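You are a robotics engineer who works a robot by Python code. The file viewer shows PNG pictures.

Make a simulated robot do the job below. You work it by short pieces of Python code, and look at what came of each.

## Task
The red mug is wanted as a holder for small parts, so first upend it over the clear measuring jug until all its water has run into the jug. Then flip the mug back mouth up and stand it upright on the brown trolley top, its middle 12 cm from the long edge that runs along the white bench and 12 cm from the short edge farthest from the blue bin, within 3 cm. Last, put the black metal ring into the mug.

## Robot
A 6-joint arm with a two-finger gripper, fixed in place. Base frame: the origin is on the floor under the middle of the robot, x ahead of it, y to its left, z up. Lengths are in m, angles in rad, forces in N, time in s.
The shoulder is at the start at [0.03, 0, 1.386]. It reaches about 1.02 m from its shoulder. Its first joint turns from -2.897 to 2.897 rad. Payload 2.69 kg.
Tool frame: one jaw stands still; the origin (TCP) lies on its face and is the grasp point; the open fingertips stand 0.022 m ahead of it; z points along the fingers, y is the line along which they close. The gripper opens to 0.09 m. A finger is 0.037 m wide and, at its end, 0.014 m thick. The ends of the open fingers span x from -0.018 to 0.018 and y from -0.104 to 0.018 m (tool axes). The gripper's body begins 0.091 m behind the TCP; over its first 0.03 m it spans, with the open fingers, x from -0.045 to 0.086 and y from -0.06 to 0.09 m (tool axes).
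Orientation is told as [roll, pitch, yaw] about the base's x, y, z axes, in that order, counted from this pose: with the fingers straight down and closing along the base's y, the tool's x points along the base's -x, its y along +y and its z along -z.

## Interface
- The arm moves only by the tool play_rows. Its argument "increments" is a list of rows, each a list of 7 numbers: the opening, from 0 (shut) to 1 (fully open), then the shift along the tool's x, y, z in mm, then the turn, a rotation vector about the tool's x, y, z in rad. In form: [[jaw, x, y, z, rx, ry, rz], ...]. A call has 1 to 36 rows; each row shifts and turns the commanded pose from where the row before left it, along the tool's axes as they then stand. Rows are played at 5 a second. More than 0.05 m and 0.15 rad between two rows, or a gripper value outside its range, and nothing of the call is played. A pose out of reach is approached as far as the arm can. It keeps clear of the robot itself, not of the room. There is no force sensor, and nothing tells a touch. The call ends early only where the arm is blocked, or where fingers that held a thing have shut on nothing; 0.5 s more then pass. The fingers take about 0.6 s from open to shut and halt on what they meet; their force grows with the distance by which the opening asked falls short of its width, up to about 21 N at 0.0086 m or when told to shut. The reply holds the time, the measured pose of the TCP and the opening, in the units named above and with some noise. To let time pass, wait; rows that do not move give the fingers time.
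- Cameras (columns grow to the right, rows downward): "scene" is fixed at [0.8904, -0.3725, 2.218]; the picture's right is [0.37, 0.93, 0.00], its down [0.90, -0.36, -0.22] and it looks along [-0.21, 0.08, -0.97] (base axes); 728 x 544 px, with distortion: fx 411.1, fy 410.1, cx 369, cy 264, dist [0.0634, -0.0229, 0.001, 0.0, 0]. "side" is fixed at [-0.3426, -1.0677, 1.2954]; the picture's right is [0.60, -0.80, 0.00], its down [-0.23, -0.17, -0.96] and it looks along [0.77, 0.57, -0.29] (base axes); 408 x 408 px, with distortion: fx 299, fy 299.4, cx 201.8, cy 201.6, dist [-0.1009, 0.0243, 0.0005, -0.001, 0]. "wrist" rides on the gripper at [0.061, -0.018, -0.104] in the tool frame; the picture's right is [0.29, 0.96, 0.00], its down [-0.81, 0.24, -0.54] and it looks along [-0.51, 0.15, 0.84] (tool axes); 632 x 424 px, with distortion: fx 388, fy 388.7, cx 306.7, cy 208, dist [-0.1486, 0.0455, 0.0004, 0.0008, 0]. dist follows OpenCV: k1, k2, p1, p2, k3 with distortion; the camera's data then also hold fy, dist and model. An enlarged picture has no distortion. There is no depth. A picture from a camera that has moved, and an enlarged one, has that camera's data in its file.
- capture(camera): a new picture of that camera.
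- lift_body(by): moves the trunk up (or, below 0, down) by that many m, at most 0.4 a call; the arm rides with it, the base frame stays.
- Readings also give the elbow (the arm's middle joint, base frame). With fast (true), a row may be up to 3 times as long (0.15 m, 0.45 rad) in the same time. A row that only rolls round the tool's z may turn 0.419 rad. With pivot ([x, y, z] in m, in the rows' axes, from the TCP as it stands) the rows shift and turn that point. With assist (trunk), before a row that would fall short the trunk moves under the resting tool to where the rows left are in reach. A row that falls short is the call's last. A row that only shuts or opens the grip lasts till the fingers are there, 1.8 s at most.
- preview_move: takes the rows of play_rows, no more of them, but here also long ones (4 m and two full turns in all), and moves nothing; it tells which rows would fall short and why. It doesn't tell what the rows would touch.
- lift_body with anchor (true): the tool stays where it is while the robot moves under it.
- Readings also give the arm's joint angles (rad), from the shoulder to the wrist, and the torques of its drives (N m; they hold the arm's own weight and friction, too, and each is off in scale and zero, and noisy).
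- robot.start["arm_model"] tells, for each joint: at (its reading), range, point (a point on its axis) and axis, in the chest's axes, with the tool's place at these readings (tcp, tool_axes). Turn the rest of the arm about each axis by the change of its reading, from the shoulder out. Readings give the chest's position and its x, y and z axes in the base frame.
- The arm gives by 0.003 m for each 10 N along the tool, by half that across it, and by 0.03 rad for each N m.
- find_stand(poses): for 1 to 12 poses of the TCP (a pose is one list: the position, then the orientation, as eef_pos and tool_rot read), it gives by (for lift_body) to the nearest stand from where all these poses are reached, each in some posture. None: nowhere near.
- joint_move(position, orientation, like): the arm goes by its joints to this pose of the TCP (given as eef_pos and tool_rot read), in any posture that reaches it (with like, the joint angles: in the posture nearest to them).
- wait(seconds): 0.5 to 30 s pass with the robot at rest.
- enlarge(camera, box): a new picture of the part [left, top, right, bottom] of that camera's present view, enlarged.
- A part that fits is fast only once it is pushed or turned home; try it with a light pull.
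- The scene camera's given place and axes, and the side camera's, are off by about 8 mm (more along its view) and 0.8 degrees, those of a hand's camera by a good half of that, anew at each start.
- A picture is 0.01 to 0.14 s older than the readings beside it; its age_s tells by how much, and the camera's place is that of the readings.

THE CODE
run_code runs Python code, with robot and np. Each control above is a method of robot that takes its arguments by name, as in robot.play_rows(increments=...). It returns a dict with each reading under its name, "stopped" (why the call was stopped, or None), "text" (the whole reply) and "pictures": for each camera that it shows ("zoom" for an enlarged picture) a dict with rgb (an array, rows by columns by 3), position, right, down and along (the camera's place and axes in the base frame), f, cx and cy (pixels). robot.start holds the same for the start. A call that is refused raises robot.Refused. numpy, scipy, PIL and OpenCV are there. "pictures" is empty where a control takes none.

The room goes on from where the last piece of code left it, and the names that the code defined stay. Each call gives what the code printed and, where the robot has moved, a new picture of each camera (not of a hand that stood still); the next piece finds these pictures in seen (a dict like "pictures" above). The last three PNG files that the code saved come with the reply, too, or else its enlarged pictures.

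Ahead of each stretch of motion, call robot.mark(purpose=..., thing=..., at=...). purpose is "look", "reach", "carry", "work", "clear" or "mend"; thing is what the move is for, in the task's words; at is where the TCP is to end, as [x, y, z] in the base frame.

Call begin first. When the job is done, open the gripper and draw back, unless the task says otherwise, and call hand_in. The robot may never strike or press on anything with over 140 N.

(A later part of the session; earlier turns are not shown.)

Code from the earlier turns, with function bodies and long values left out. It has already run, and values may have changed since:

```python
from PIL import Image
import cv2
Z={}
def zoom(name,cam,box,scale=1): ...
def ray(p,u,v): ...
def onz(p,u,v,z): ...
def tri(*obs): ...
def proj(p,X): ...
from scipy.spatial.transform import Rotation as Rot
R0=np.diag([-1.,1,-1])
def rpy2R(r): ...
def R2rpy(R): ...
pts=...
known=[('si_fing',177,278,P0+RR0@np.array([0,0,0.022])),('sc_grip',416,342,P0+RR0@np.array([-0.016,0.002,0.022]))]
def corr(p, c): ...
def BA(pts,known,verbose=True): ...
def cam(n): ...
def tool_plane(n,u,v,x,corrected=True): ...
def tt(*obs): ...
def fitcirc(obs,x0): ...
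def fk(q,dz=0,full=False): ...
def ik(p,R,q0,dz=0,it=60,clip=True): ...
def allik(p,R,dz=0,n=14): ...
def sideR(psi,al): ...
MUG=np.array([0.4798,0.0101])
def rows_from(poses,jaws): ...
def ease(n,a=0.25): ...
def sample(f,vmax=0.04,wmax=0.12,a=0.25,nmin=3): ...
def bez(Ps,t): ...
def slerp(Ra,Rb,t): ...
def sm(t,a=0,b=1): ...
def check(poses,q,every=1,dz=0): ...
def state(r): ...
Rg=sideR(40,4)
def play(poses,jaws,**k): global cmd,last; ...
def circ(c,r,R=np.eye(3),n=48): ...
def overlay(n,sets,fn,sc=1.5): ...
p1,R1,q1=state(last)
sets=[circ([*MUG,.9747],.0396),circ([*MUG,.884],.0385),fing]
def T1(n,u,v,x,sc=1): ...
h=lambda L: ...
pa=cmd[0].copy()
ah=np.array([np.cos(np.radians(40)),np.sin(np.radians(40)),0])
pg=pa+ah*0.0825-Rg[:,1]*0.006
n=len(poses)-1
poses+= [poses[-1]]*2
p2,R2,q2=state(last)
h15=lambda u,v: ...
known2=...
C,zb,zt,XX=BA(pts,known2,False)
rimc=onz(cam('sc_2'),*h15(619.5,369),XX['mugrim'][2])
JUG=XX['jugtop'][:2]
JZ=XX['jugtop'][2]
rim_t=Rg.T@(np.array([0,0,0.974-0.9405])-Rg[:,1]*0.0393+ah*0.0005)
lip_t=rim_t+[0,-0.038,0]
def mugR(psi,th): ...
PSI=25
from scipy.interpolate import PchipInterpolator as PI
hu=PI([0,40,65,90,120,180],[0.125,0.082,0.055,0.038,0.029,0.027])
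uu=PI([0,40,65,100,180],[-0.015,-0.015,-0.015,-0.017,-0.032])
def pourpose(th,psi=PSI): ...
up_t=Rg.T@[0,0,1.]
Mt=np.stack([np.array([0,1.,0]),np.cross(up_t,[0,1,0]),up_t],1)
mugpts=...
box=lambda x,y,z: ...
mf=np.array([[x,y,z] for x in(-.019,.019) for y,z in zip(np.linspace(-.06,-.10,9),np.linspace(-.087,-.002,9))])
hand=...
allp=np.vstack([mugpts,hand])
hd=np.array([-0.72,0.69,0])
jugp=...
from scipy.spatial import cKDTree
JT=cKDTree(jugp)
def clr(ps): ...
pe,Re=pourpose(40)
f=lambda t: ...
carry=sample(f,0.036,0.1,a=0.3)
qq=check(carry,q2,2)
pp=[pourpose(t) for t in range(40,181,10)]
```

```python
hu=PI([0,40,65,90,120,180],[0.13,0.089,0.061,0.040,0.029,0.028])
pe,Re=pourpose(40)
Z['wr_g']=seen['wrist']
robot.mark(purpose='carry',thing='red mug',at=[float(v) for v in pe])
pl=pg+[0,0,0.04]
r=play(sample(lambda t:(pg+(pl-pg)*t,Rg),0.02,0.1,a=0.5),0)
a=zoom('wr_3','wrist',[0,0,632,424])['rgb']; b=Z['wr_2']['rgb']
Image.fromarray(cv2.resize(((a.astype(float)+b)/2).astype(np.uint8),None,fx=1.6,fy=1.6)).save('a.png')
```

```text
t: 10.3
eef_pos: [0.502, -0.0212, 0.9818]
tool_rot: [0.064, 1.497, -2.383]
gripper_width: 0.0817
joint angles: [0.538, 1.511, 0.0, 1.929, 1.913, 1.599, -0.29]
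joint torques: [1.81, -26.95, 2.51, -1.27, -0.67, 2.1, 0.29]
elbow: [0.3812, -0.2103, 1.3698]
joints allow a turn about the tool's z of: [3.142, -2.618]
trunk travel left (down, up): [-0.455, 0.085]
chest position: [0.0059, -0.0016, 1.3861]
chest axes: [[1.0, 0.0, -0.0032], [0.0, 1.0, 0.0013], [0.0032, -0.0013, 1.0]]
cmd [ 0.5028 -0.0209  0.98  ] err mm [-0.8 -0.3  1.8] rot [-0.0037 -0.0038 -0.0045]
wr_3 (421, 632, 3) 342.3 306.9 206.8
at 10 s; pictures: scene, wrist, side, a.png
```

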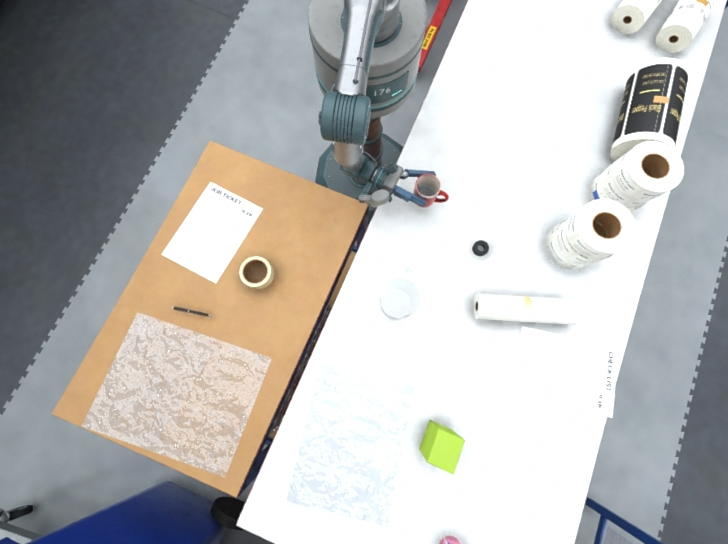

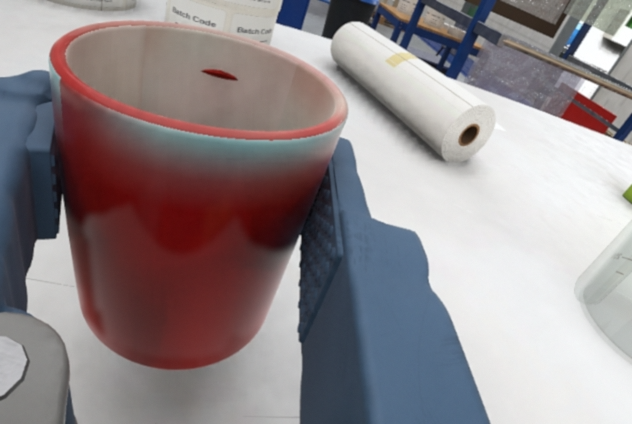

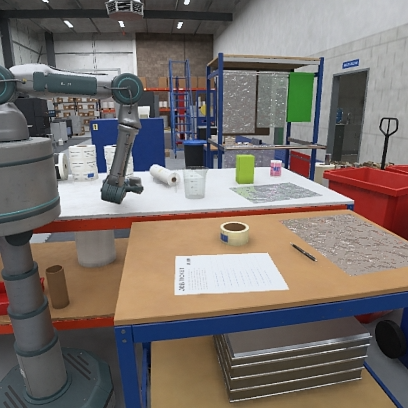

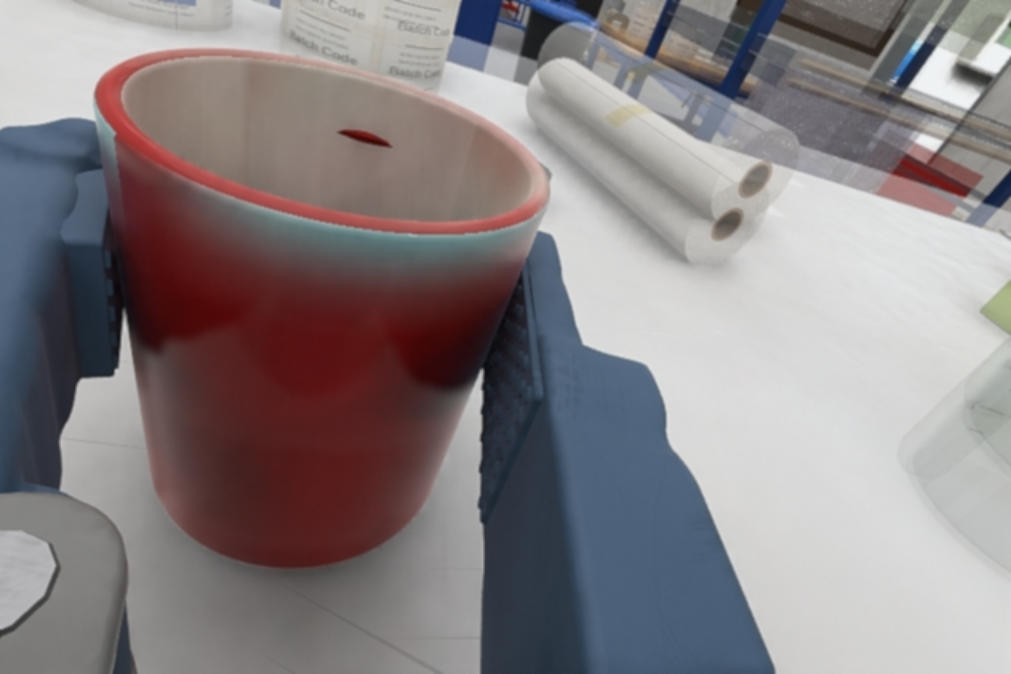

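```python
f=lambda t:(bez([pl,pl+[0.02,-0.02,0.12],pl*0.55+pe*0.45+[0,0,0.105],pe+[-0.06,0.05,0.025],pe],t),mugR(40+(PSI-40)*sm(t,.05,1),40*sm(t,0.5,1.0)))
carry=sample(f,0.036,0.1,a=0.3)
c=clr(carry); print(c); assert c.min()>0.015
r=play(carry,0)
p3,R3,q3=state(last)
zoom('sc_3','scene',[350,258,460,340]); zoom('si_3','side',[160,125,245,210]); Z['wr_4']=seen['wrist']
lip=p3+R3@lip_t; print('lip',lip,'jug',JUG)
S=[circ([*JUG,JZ],.059),circ(rim_t,.0396,Mt)@R3.T+p3,np.array([[lip[0],lip[1],z] for z in np.linspace(JZ,lip[2],10)])]
overlay('sc_3',S,'a.png');overlay('si_3',S,'b.png',2);overlay('wr_4',S,'c.png')
```

```text
[0.186 0.186 0.185 0.183 0.178 0.16  0.138 0.116 0.099 0.079 0.06  0.053 0.053 0.047 0.043 0.038 0.037 0.032 0.024 0.019 0.021 0.021]
t: 15.6
eef_pos: [0.8105, -0.2987, 1.14]
tool_rot: [1.484, 0.874, -1.252]
gripper_width: 0.0813
joint angles: [0.607, 1.391, 0.0, 1.059, 2.004, 1.171, -0.082]
joint torques: [1.53, -38.3, 2.21, -12.57, 1.56, 1.87, 0.12]
elbow: [0.364, -0.2285, 1.4186]
joints allow a turn about the tool's z of: [2.967, -2.793]
trunk travel left (down, up): [-0.455, 0.085]
chest position: [0.0057, -0.0035, 1.386]
chest axes: [[1.0, 0.0, -0.0042], [0.0, 1.0, 0.0023], [0.0042, -0.0023, 1.0]]
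cmd [ 0.8118 -0.299   1.1382] err mm [-1.3  0.3  1.8] rot [-0.0032 -0.0055  0.0047]
sc_3 (543, 728, 3) 2719.8 126.4 40.0
si_3 (408, 408, 3) 1422.7 200.3 367.7
lip [ 0.7772 -0.225   1.1163] jug [ 0.7718 -0.212 ]
at 16 s; pictures: scene, wrist, side, a.png, b.png, c.png
```

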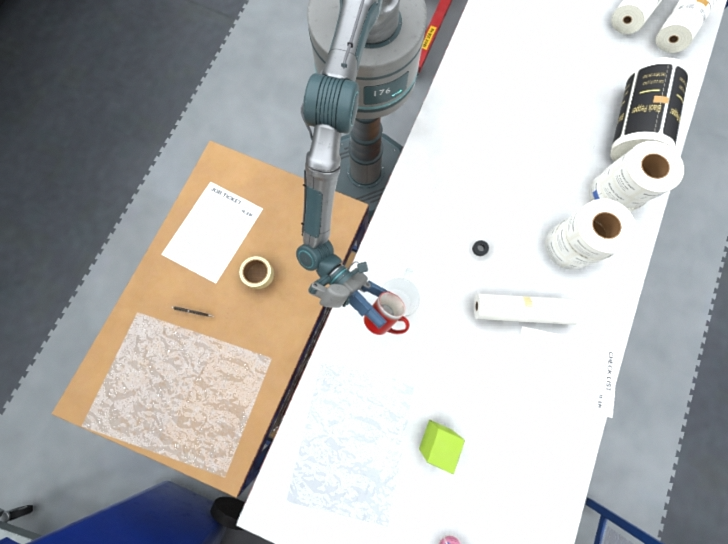

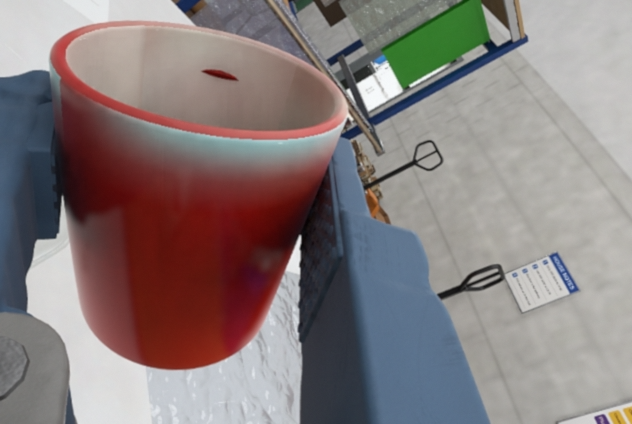

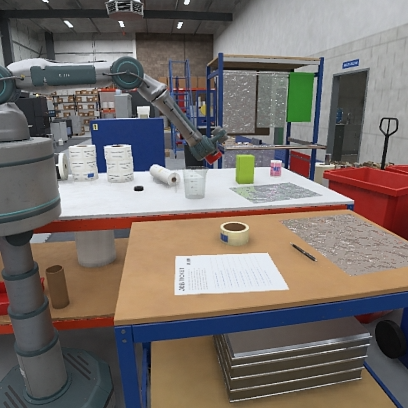

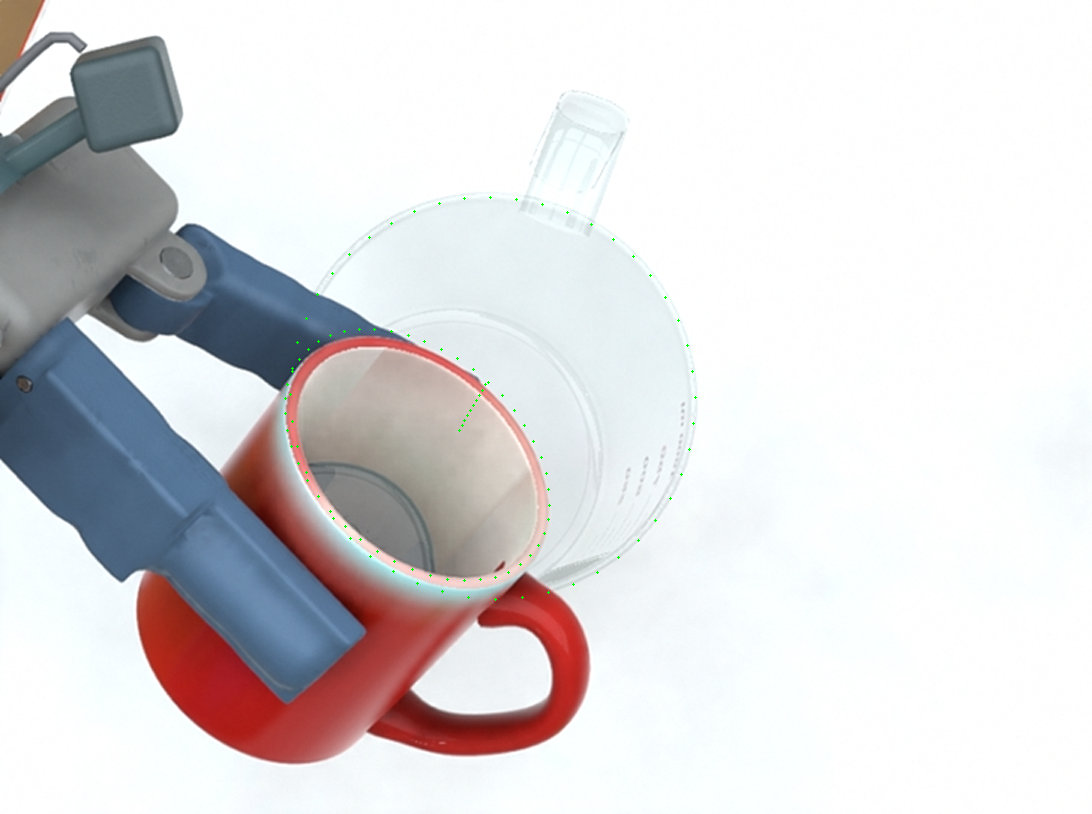

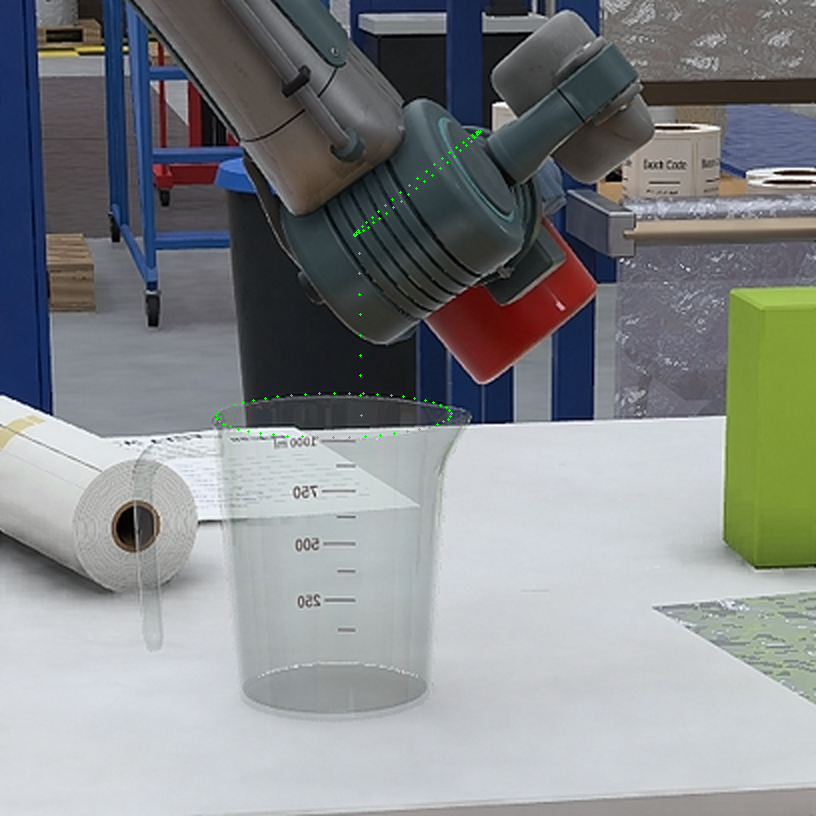

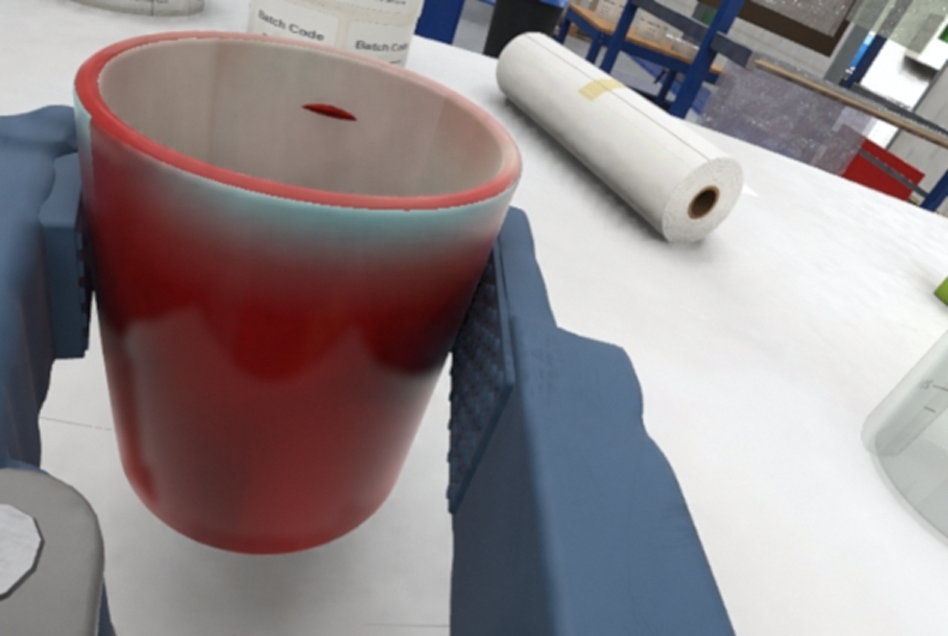

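```python
ths=[40,42,46,50,54,57.5,60.5,63,65.5,68,70.5,73,75.5,78,80.5,83,85.5,88,91,94.5,98.5,103,109,116,123,130,137,144,151,158,164,170,175,178,179]
pp=[pourpose(t) for t in ths]; print(clr(pp).min())
t_=robot.preview_move(increments=rows_from(pp,0))['text']; print(t_); assert 'every row' in t_
robot.mark(purpose='work',thing='red mug',at=[float(v) for v in pp[-1][0]])
r=play(pp,0)
print(robot.wait(seconds=2)['text'][:120])
zoom('sc_4','scene',[340,245,470,342]); zoom('si_4','side',[155,125,240,210]); zoom('wr_5','wrist',[0,0,632,424])
```

```text
0.016
every row is in reach
t: 22.8
eef_pos: [0.7514, -0.1709, 1.0899]
tool_rot: [2.874, -1.507, -2.441]
gripper_width: 0.0813
joint angles: [0.492, 1.396, 0.0, 1.407, 2.206, 1.433, -2.855]
joint torques: [1.83, -35.54, 2.25, -8.77, 0.89, 1.98, -0.04]
elbow: [0.3891, -0.192, 1.4204]
joints allow a turn about the tool's z of: [5.76, -0.175]
trunk travel left (down, up): [-0.455, 0.085]
chest position: [0.0048, -0.0031, 1.386]
chest axes: [[1.0, 0.0, -0.004], [0.0, 1.0, 0.0018], [0.004, -0.0018, 1.0]]
cmd [ 0.7523 -0.1715  1.088 ] err mm [-0.9  0.6  1.9] rot [ 0.0028  0.0082 -0.0008]
t: 24.8
eef_pos: [0.7511, -0.1715, 1.0901]
tool_rot: [2.864, -1.505, -2.43]
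gripper_width: 0.0813
joint angles: [0.492, 
sc_4 (543, 728, 3) 2300.8 163.5 106.5
si_4 (408, 408, 3) 1422.7 224.5 367.7
wr_5 (421, 632, 3) 342.3 306.9 206.8
at 25 s; pictures: scene, wrist, side, 057_zoom.png, 058_zoom.png, 059_zoom.png
```

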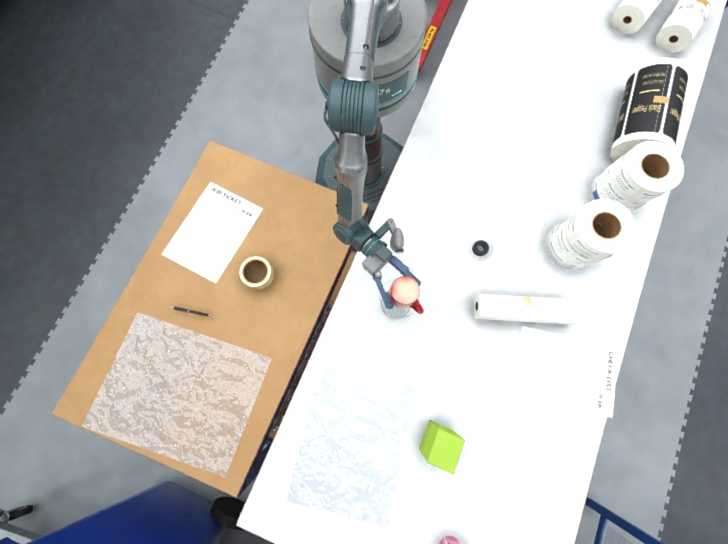

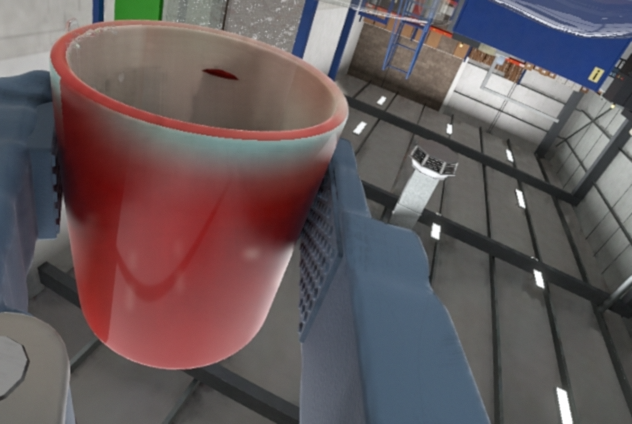

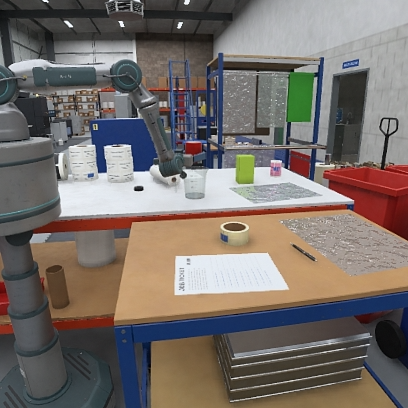

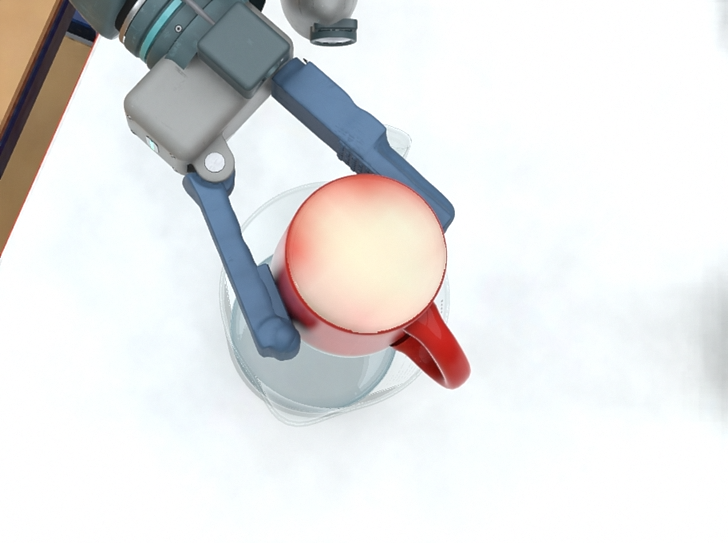

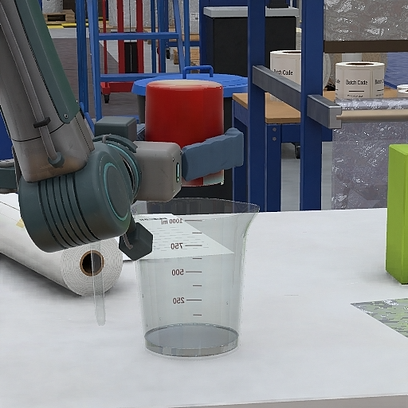

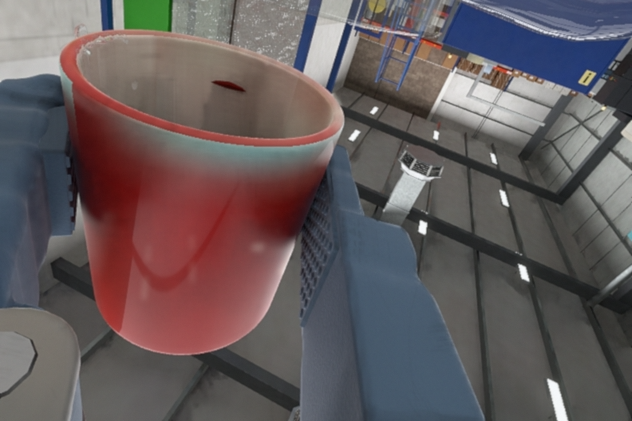

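```python
zoom('wr_6','wrist',[20,0,200,120]); zoom('sc_bin','scene',[0,380,280,544]); zoom('si_bin','side',[290,150,408,400])
```

```text
wr_6 (421, 632, 3) 1141.6 949.3 684.8
sc_bin (543, 728, 3) 1112.0 962.3 -199.9
si_bin (408, 408, 3) 451.9 63.4 82.1
at 25 s; pictures: 061_zoom.png, 062_zoom.png, 063_zoom.png
```

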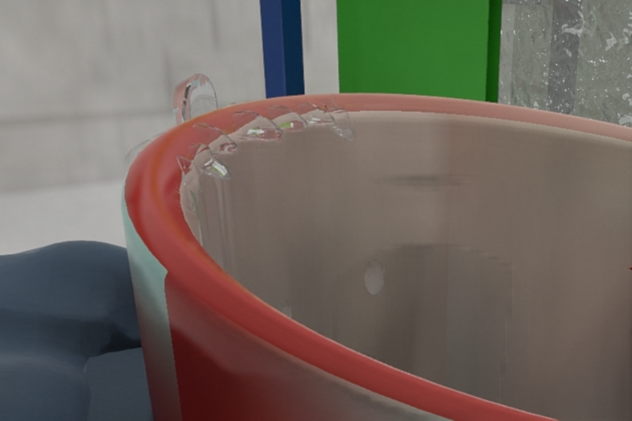

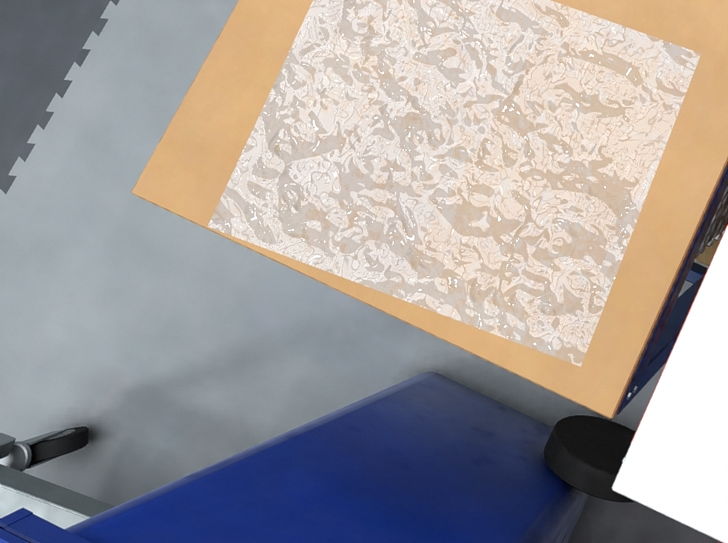

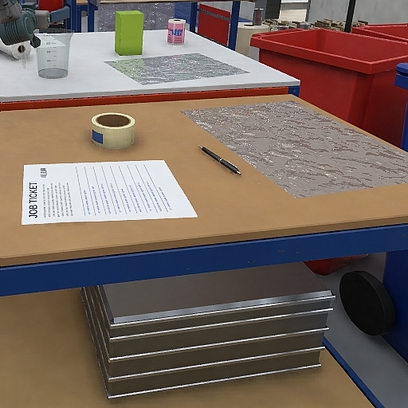

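```python
robot.wait(seconds=2.5)
zoom('wr_7','wrist',[20,0,200,120]); zoom('si_5','side',[172,160,222,210])
A=XX['trA'];B=XX['trB'];D=onz(cam('sc_bin'),612,418,zt);E=onz(cam('sc_bin'),132,191,zt)
print(A,B,D,E)
eL=(D-A)[:2];eS=(B-A)[:2];print(np.linalg.norm(eL),np.linalg.norm(eS));eL/=np.linalg.norm(eL);eS/=np.linalg.norm(eS);print(eL,eS,eL@eS)
TGT=A[:2]+0.119*(eL+eS);print(TGT)
```

```text
wr_7 (421, 632, 3) 1141.6 949.3 684.8
si_5 (408, 408, 3) 2429.2 242.9 339.2
[ 0.4096 -0.1613  0.8483] [-0.0222 -0.5936  0.8485] [ 1.1136 -0.8635  0.8486] [ 0.6779 -1.2968  0.8486]
0.9943414768746373 0.6110732892188552
[ 0.7079 -0.7063] [-0.7067 -0.7075] -0.000669261274317552
[ 0.4098 -0.3295]
at 27 s; pictures: scene, wrist, side, 065_zoom.png, 066_zoom.png
```

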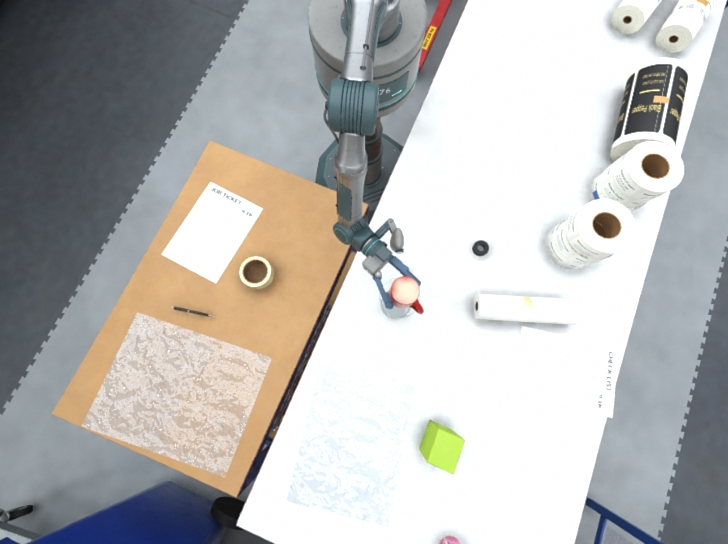

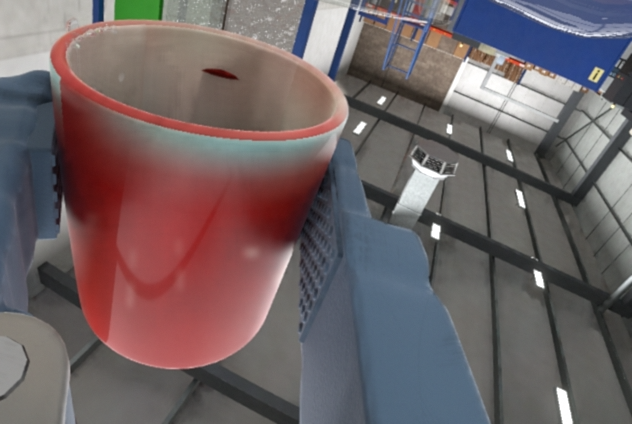

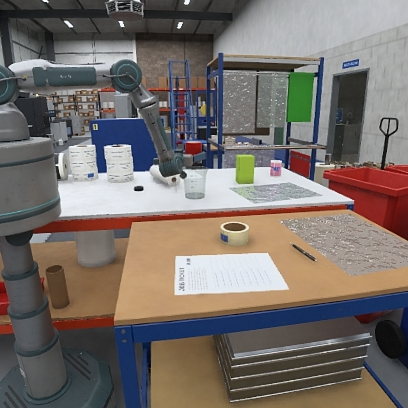

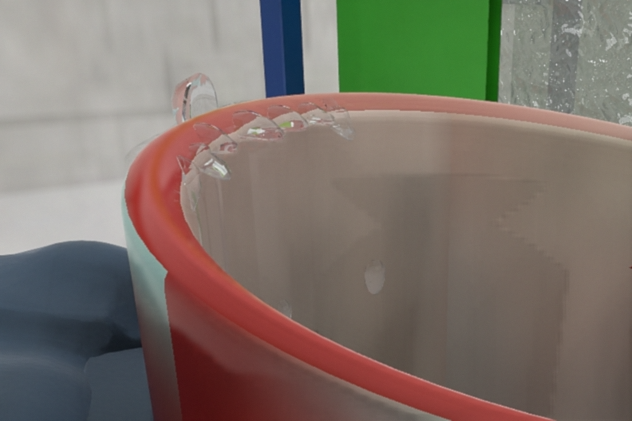

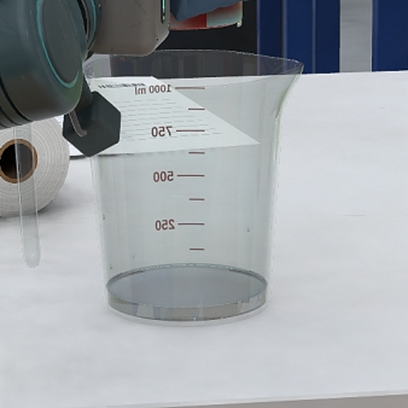

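```python
cen_t=rim_t-up_t*0.047
c0=cmd[0]+cmd[1]@cen_t
PS2=12; Rs=mugR(PS2,0)
ps=np.r_[TGT,0]-Rs@cen_t; ps[2]=0.940+(zt-zb); print(ps)
c1=ps+Rs@cen_t+[0,0,0.025]
def f(t):
    u=min(t/0.78,1); th=179*(1-u) if u<0.7 else 179*0.3*(1-(u-0.7)/0.6)**2
    u=t/0.66; th=179*(1-u) if u<0.7 else 179*0.3*max(1-(u-0.7)/0.6,0)**2
    w=np.clip((t-0.12)/0.88,0,1)**2.0
    c=bez([c0+[0,0,0.022],c0+[-0.17,-0.055,0.025],c1+[0.0,0.0,0.15],c1],w)-np.array([0,0,0.022])*(1-sm(t,0,0.17))
    R=mugR(PSI+(PS2-PSI)*sm(t,0.45,0.97),th)
    return c-R@cen_t,R
back=sample(f,0.042,0.147,a=0.14)
p4,R4,q4=state(last)
check(back,q4,2);print(len(back),clr(back))
def floorclr(ps_,P):
    out=[]
    for p,R in ps_:
        W=P@R.T+p; out.append((W[:,2]-np.where(W[:,0]+W[:,1]>0.28,0.88,0.85)).min())
    return np.round(out,3)
print(floorclr(back,allp))
if len(back)<=37: print(robot.preview_move(increments=rows_from(back,0))['text'])
```

```text
[ 0.4175 -0.368   0.9113]
0 [ 0.7523 -0.1715  1.088 ] z [0.9  0.42 0.07] q [ 0.49  1.42  1.37  2.2   1.43 -2.84] dq 0.04 err 0.0
2 [ 0.752  -0.1708  1.0911] z [0.91 0.42 0.07] q [ 0.49  1.41  1.38  2.21  1.43 -2.78] dq 0.05 err 0.0
4 [ 0.7514 -0.1696  1.1069] z [0.91 0.4  0.07] q [ 0.49  1.36  1.43  2.23  1.42 -2.55] dq 0.13 err 0.0
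6 [ 0.7521 -0.171   1.1298] z [0.92 0.39 0.06] q [ 0.48  1.3   1.49  2.25  1.41 -2.27] dq 0.14 err 0.0
8 [ 0.7514 -0.1762  1.1448] z [0.93 0.37 0.04] q [ 0.49  1.26  1.52  2.25  1.39 -1.98] dq 0.14 err 0.0
10 [ 0.7471 -0.1855  1.1539] z [0.93 0.36 0.03] q [ 0.5   1.23  1.55  2.24  1.37 -1.69] dq 0.15 err 0.0
12 [ 0.739  -0.1985  1.1604] z [0.93 0.36 0.01] q [ 0.53  1.2   1.57  2.22  1.35 -1.39] dq 0.15 err 0.0
14 [ 0.7265 -0.2144  1.1635] z [ 0.93  0.36 -0.01] q [ 0.56  1.18  1.59  2.17  1.34 -1.1 ] dq 0.15 err 0.0
16 [ 0.7094 -0.2324  1.1626] z [ 0.93  0.36 -0.03] q [ 0.61  1.17  1.61  2.12  1.34 -0.8 ] dq 0.15 err 0.0
18 [ 0.6869 -0.2518  1.1571] z [ 0.93  0.37 -0.05] q [ 0.66  1.17  1.62  2.06  1.35 -0.52] dq 0.14 err 0.0
20 [ 0.6532 -0.2737  1.1459] z [ 0.93  0.37 -0.06] q [ 0.73  1.17  1.66  2.    1.38 -0.26] dq 0.12 err 0.0
22 [ 0.5983 -0.3006  1.1251] z [ 0.94  0.34 -0.07] q [ 0.84  1.19  1.72  1.94  1.42 -0.05] dq 0.1 err 0.0
24 [ 0.5288 -0.3284  1.0925] z [ 0.96  0.29 -0.07] q [0.97 1.25 1.78 1.87 1.47 0.05] dq 0.07 err 0.0
26 [ 0.4651 -0.3514  1.0472] z [ 0.97  0.24 -0.07] q [1.11 1.35 1.76 1.79 1.49 0.03] dq 0.07 err 0.0
28 [ 0.4242 -0.3657  0.9826] z [ 0.98  0.21 -0.07] q [ 1.2   1.5   1.64  1.73  1.5  -0.  ] dq 0.08 err 0.0
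30 [ 0.4175 -0.368   0.9398] z [ 0.98  0.21 -0.07] q [1.22 1.61 1.53 1.72 1.5  0.01] dq 0.04 err 0.0
31 [ 0.4175 -0.368   0.9363] z [ 0.98  0.21 -0.07] q [1.22 1.62 1.52 1.72 1.5  0.01] dq 0.01 err 0.0
32 [0.021 0.021 0.02  0.02  0.022 0.026 0.033 0.041 0.046 0.045 0.044 0.042 0.038 0.038 0.039 0.038 0.04  0.038 0.039 0.044 0.054 0.052 0.068 0.096 0.129 0.162 0.194 0.22  0.236 0.242 0.243 0.243]
[0.109 0.109 0.109 0.11  0.116 0.125 0.135 0.146 0.157 0.168 0.174 0.176 0.179 0.182 0.182 0.183 0.185 0.181 0.177 0.175 0.173 0.17  0.165 0.158 0.147 0.139 0.136 0.105 0.071 0.043 0.028 0.025]
every row is in reach
at 27 s; pictures: scene, wrist, side
```

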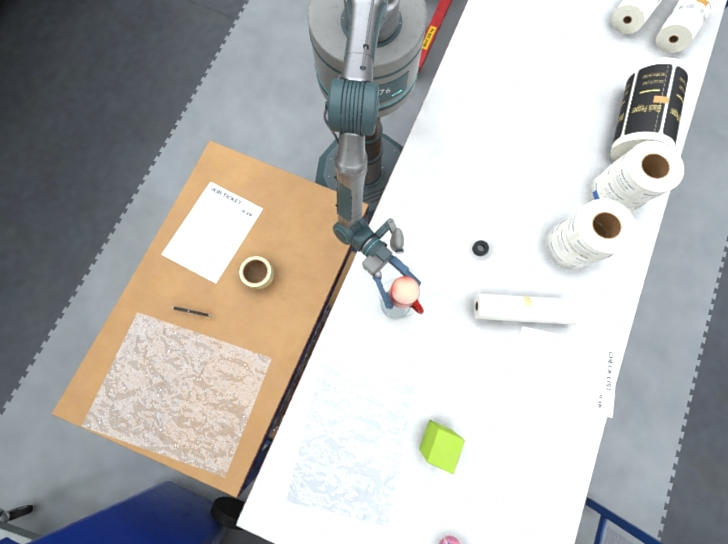

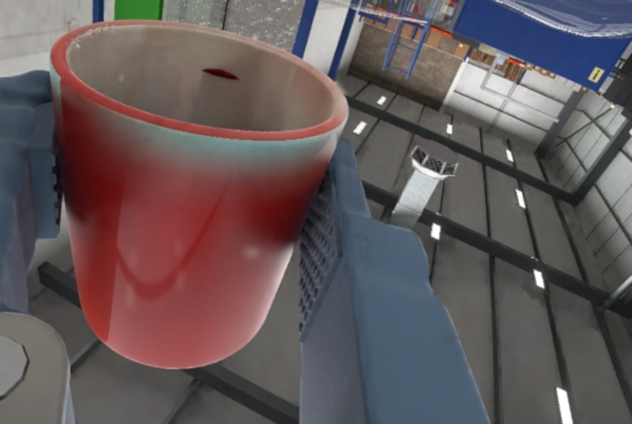

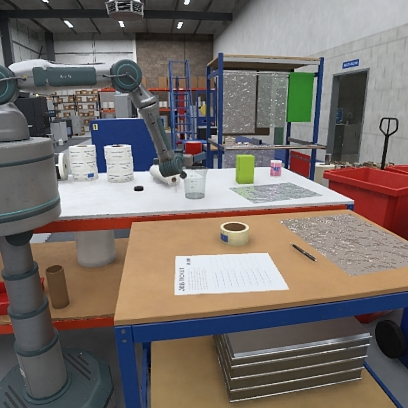

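```python
back=sample(f,0.042,0.147,a=0.21); print(len(back)); assert len(back)<=37
robot.mark(purpose='carry',thing='red mug',at=[float(v) for v in ps])
r=play(back,0)
p5,R5,q5=state(last)
zoom('sc_5','scene',[250,165,390,270]); zoom('si_6','side',[110,170,220,280]); zoom('wr_8','wrist',[0,0,632,424])
S=[circ([*TGT,zt],.0385),circ(rim_t,.0396,Mt)@R5.T+p5,circ(rim_t-up_t*.094,.036,Mt)@R5.T+p5]
overlay('sc_5',S,'a.png');overlay('si_6',S,'b.png',2)
Image.fromarray(cv2.resize(((Z['wr_8']['rgb'].astype(float)+Z['wr_2']['rgb'])/2).astype(np.uint8),None,fx=1.6,fy=1.6)).save('c.png')
```

```text
34
t: 34.1
eef_pos: [0.4154, -0.3682, 0.9382]
tool_rot: [0.111, 1.495, -2.821]
gripper_width: 0.0813
joint angles: [1.222, 1.602, 0.0, 1.546, 1.712, 1.497, -0.019]
joint torques: [2.13, -30.21, 2.55, -3.7, 0.14, 2.06, 0.11]
elbow: [0.1681, -0.3809, 1.3352]
joints allow a turn about the tool's z of: [2.967, -2.967]
trunk travel left (down, up): [-0.455, 0.085]
chest position: [0.0019, -0.0049, 1.3864]
chest axes: [[1.0, 0.0, -0.0018], [0.0001, 1.0, 0.0031], [0.0018, -0.0031, 1.0]]
cmd [ 0.4175 -0.368   0.9363] err mm [-2.1 -0.2  1.9] rot [-0.0001 -0.0055 -0.0084]
sc_5 (543, 728, 3) 2127.2 615.9 511.8
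si_6 (408, 408, 3) 1094.3 340.8 116.7
wr_8 (421, 632, 3) 342.3 306.9 206.8
at 34 s; pictures: scene, wrist, side, a.png, b.png, c.png
```

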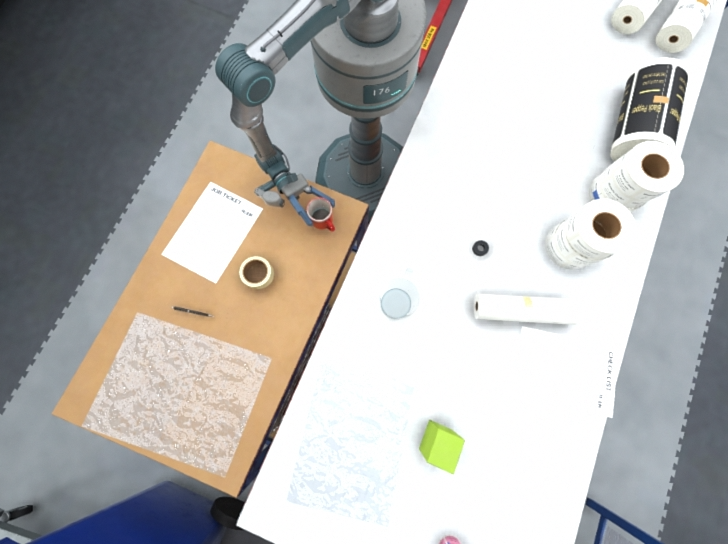

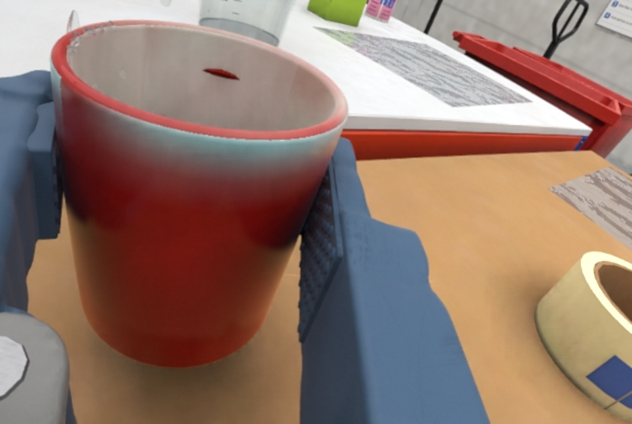

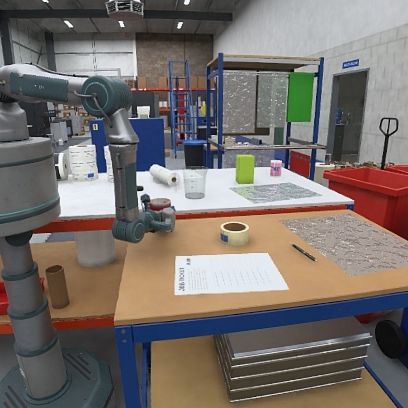

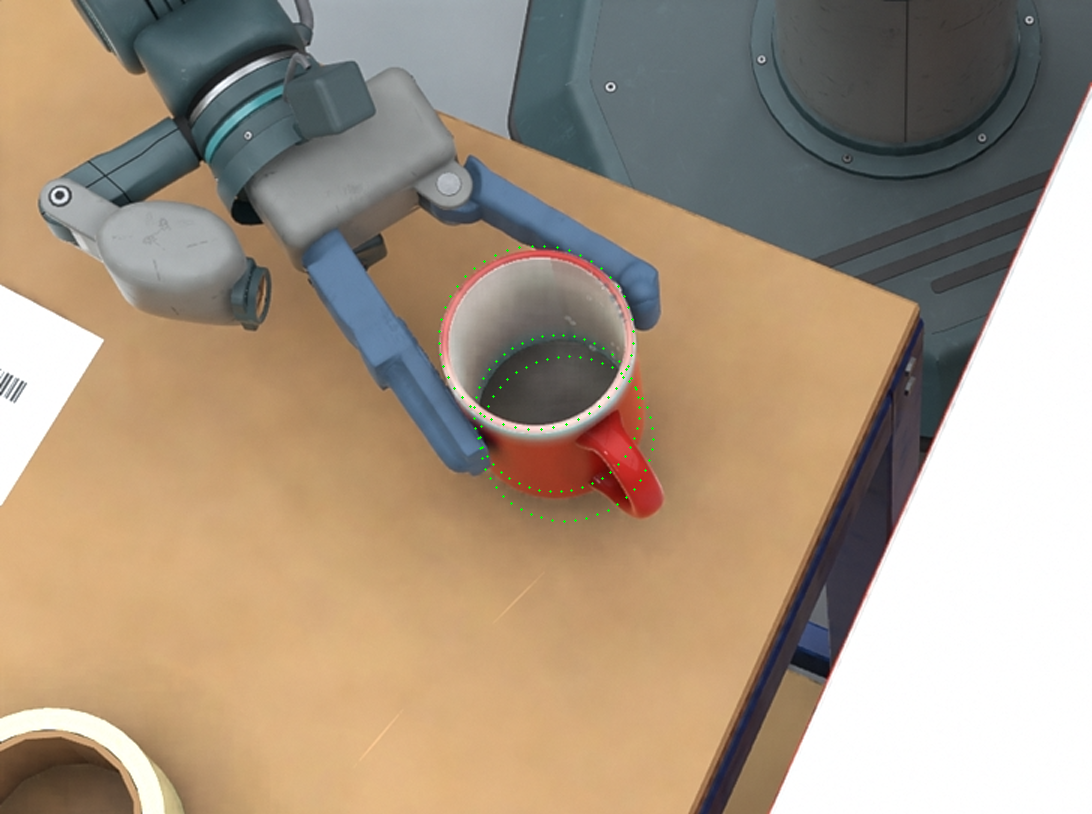

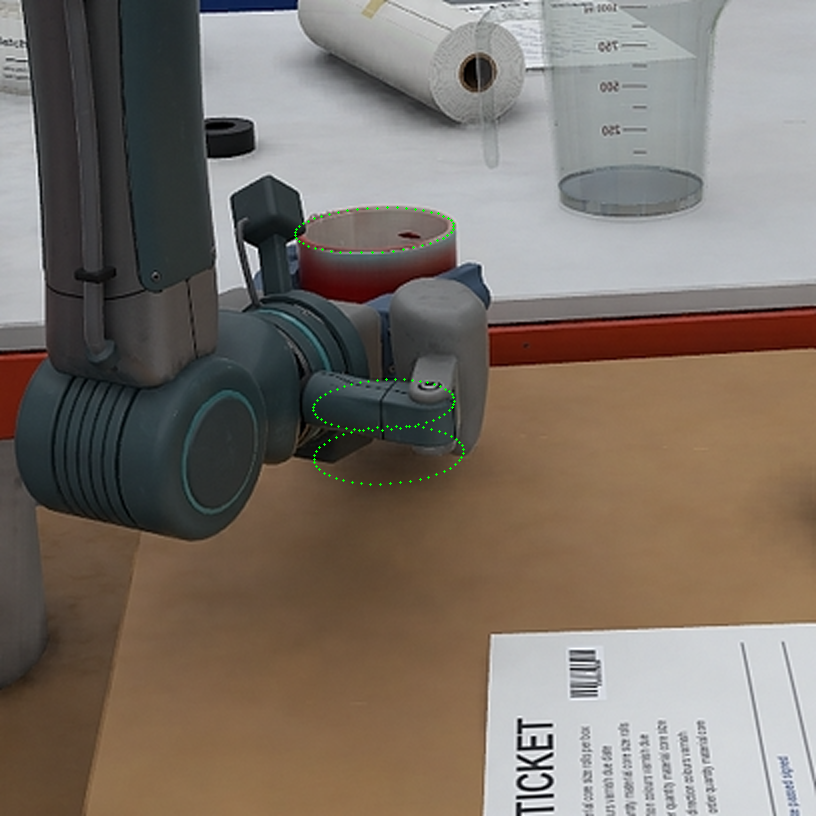

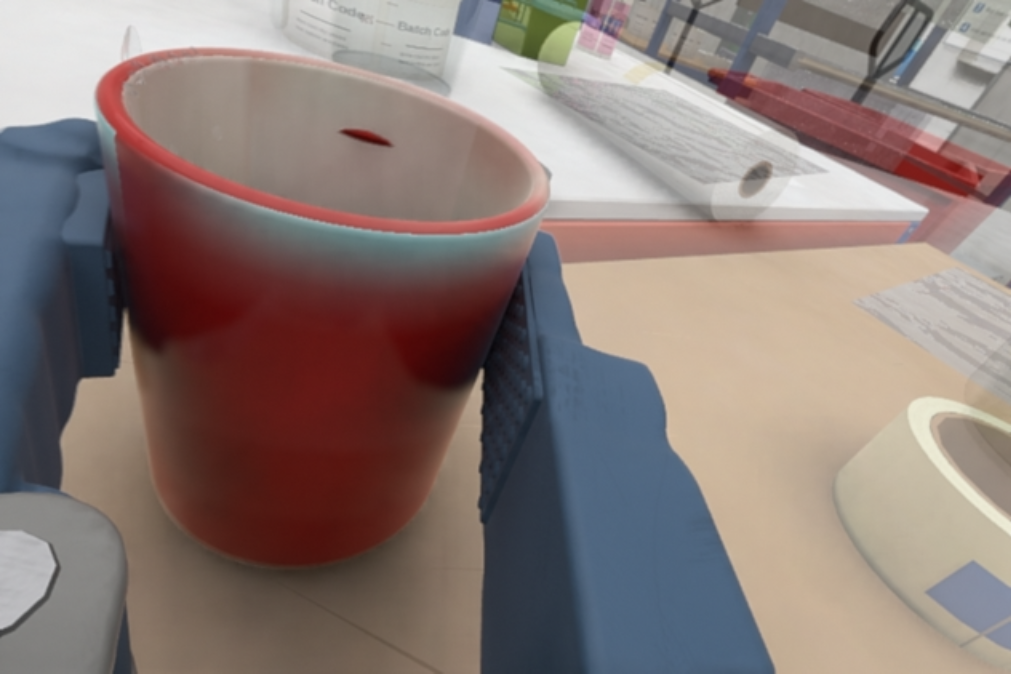

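```python
pa=cmd[0].copy(); pb=ps.copy(); pb[2]=0.9087
poses=[(pa+(pb-pa)*t,Rs) for t in (0,0.12,0.4,0.66,0.83,0.93,0.98,1)]
r=play(poses,0)
zoom('wr_9','wrist',[0,0,632,424])
Image.fromarray(np.vstack([Z['wr_8']['rgb'],Z['wr_9']['rgb']])).save('c.png')
```

```text
t: 35.6
eef_pos: [0.4146, -0.3677, 0.9118]
tool_rot: [0.024, 1.501, -2.91]
gripper_width: 0.0809
joint angles: [1.222, 1.674, 0.0, 1.463, 1.71, 1.499, -0.002]
joint torques: [1.86, -29.95, 2.38, -4.12, 0.11, 2.03, 0.19]
elbow: [0.1691, -0.3774, 1.3036]
joints allow a turn about the tool's z of: [2.967, -2.967]
trunk travel left (down, up): [-0.455, 0.085]
chest position: [0.0019, -0.0048, 1.3864]
chest axes: [[1.0, 0.0, -0.0018], [0.0, 1.0, 0.003], [0.0018, -0.003, 1.0]]
cmd [ 0.4175 -0.368   0.9087] err mm [-2.9  0.3  3.1] rot [-0.0019  0.     -0.0015]
wr_9 (421, 632, 3) 342.3 306.9 206.8
at 36 s; pictures: scene, wrist, side, c.png
```

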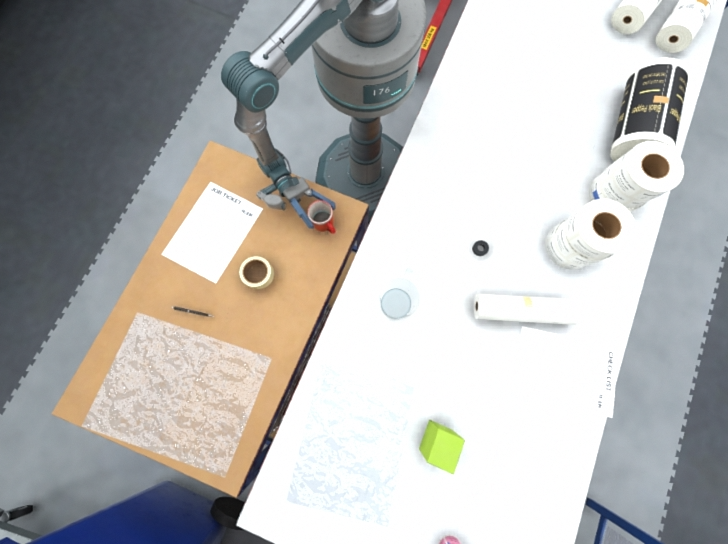

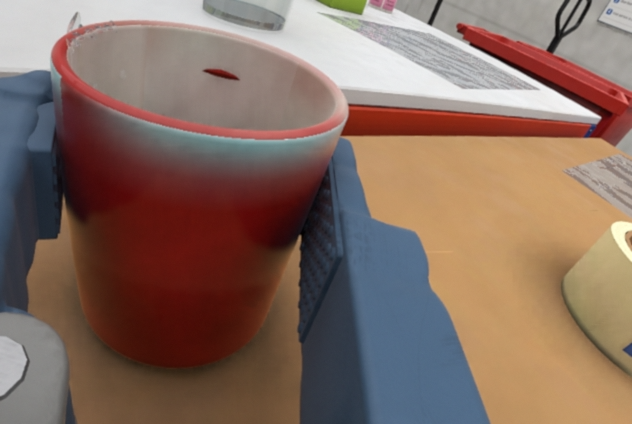

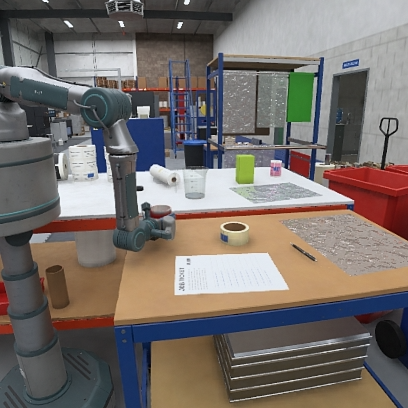

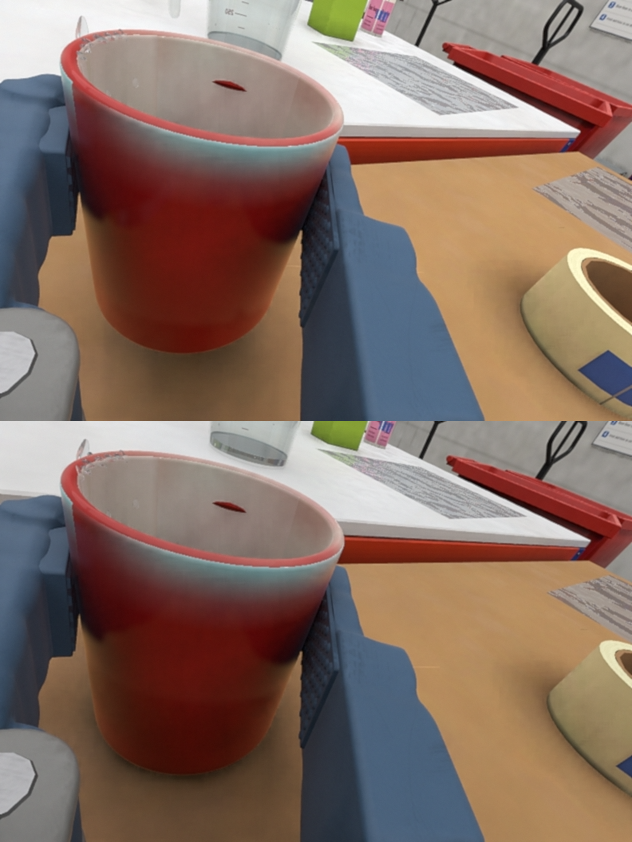

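```python
RING=XX['ring'][:2]
V=np.array([onz(cam('sc_ring'),u,v,XX['ring'][2])[:2] for u,v in [(383,181),(420,191),(451,214),(469,245),(475,281),(465,315),(444,343),(412,359),(377,362),(340,351),(310,329),(291,297),(287,262),(296,228),(317,202),(348,185)]])
cV=V.mean(0); an=np.degrees(np.arctan2(*(V-cV).T[::-1])); print(cV,np.linalg.norm(V-cV,axis=1).mean(),np.sort(an).round(1))
print('screw',tri((cam('wr_ring'),407,140),(cam('si_ring'),142,195))[0]-XX['ring'])
def topR(yaw,gam):
    R=Rot.from_euler('z',yaw,degrees=True).as_matrix()@R0
    return R@Rot.from_euler('x',-gam,degrees=True).as_matrix()
Rr=topR(-35,4); print(Rr)
print('rolls',onz(cam('sc0'),552,245,0.88),onz(cam('sc0'),475,305,0.92))
```

```text
[0.7062 0.1208] 0.025865018828460984 [-162.6 -140.8 -118.   -95.8  -73.3  -51.   -27.7   -6.    16.6   39.2   62.    84.7  106.5  129.5  152.7  174.6]
screw [-0.023   0.0137 -0.0098]
[[-0.8192  0.5722  0.04  ]
 [ 0.5736  0.8172  0.0571]
 [ 0.      0.0698 -0.9976]]
rolls [0.7839 0.347  0.88  ] [0.8709 0.0123 0.92  ]
at 36 s; pictures: none, as the robot has not moved
```

```python
pc=pb+[0,0,-0.0015]
r=play([(pb,Rs),(pc,Rs)],0)
ah2=np.array([np.cos(np.radians(PS2)),np.sin(np.radians(PS2)),0])
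pd=pc+Rs[:,1]*0.003-ah2*0.002; pe2=pd-ah2*0.04+[0,0,0.075]
robot.mark(purpose='clear',thing='red mug',at=[float(v) for v in pe2])
poses=[(pc,Rs),(pc,Rs),(pd,Rs)]+sample(lambda t:(bez([pd,pd-ah2*0.035+[0,0,0.02],pe2],t),Rs),0.025,0.1,a=0.4)[1:]
r=play(poses,1)
zoom('sc_6','scene',[275,175,375,250])
overlay('sc_6',[circ([*TGT,zt+.095],.0396)],'a.png')
```

```text
t: 36.0
eef_pos: [0.4147, -0.3681, 0.9117]
tool_rot: [-0.019, 1.499, -2.951]
gripper_width: 0.0809
joint angles: [1.222, 1.676, 0.0, 1.459, 1.709, 1.499, 0.005]
joint torques: [2.76, -27.59, 2.26, -4.49, 0.36, 1.26, 0.09]
elbow: [0.1691, -0.3774, 1.3036]
joints allow a turn about the tool's z of: [2.967, -2.967]
trunk travel left (down, up): [-0.455, 0.085]
chest position: [0.0017, -0.0046, 1.3864]
chest axes: [[1.0, 0.0, -0.0017], [0.0, 1.0, 0.0028], [0.0017, -0.0028, 1.0]]
cmd [ 0.4175 -0.368   0.9072] err mm [-2.8 -0.1  4.5] rot [ 0.0002 -0.002   0.0014]
t: 38.2
eef_pos: [0.3739, -0.3789, 0.9862]
tool_rot: [-0.025, 1.497, -2.961]
gripper_width: 0.0899
joint angles: [1.316, 1.489, 0.0, 1.674, 1.618, 1.499, -0.023]
joint torques: [2.36, -27.35, 2.71, -4.46, 0.02, 1.49, 0.08]
elbow: [0.1326, -0.3943, 1.3772]
joints allow a turn about the tool's z of: [2.967, -2.967]
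trunk travel left (down, up): [-0.455, 0.085]
chest position: [0.0014, -0.0048, 1.3864]
chest axes: [[1.0, 0.0, -0.0014], [0.0, 1.0, 0.003], [0.0014, -0.003, 1.0]]
cmd [ 0.377  -0.3797  0.9822] err mm [-3.1  0.8  4. ] rot [-0.0038 -0.004   0.0021]
sc_6 (543, 728, 3) 2977.7 681.5 644.5
at 38 s; pictures: scene, wrist, side, a.png
```

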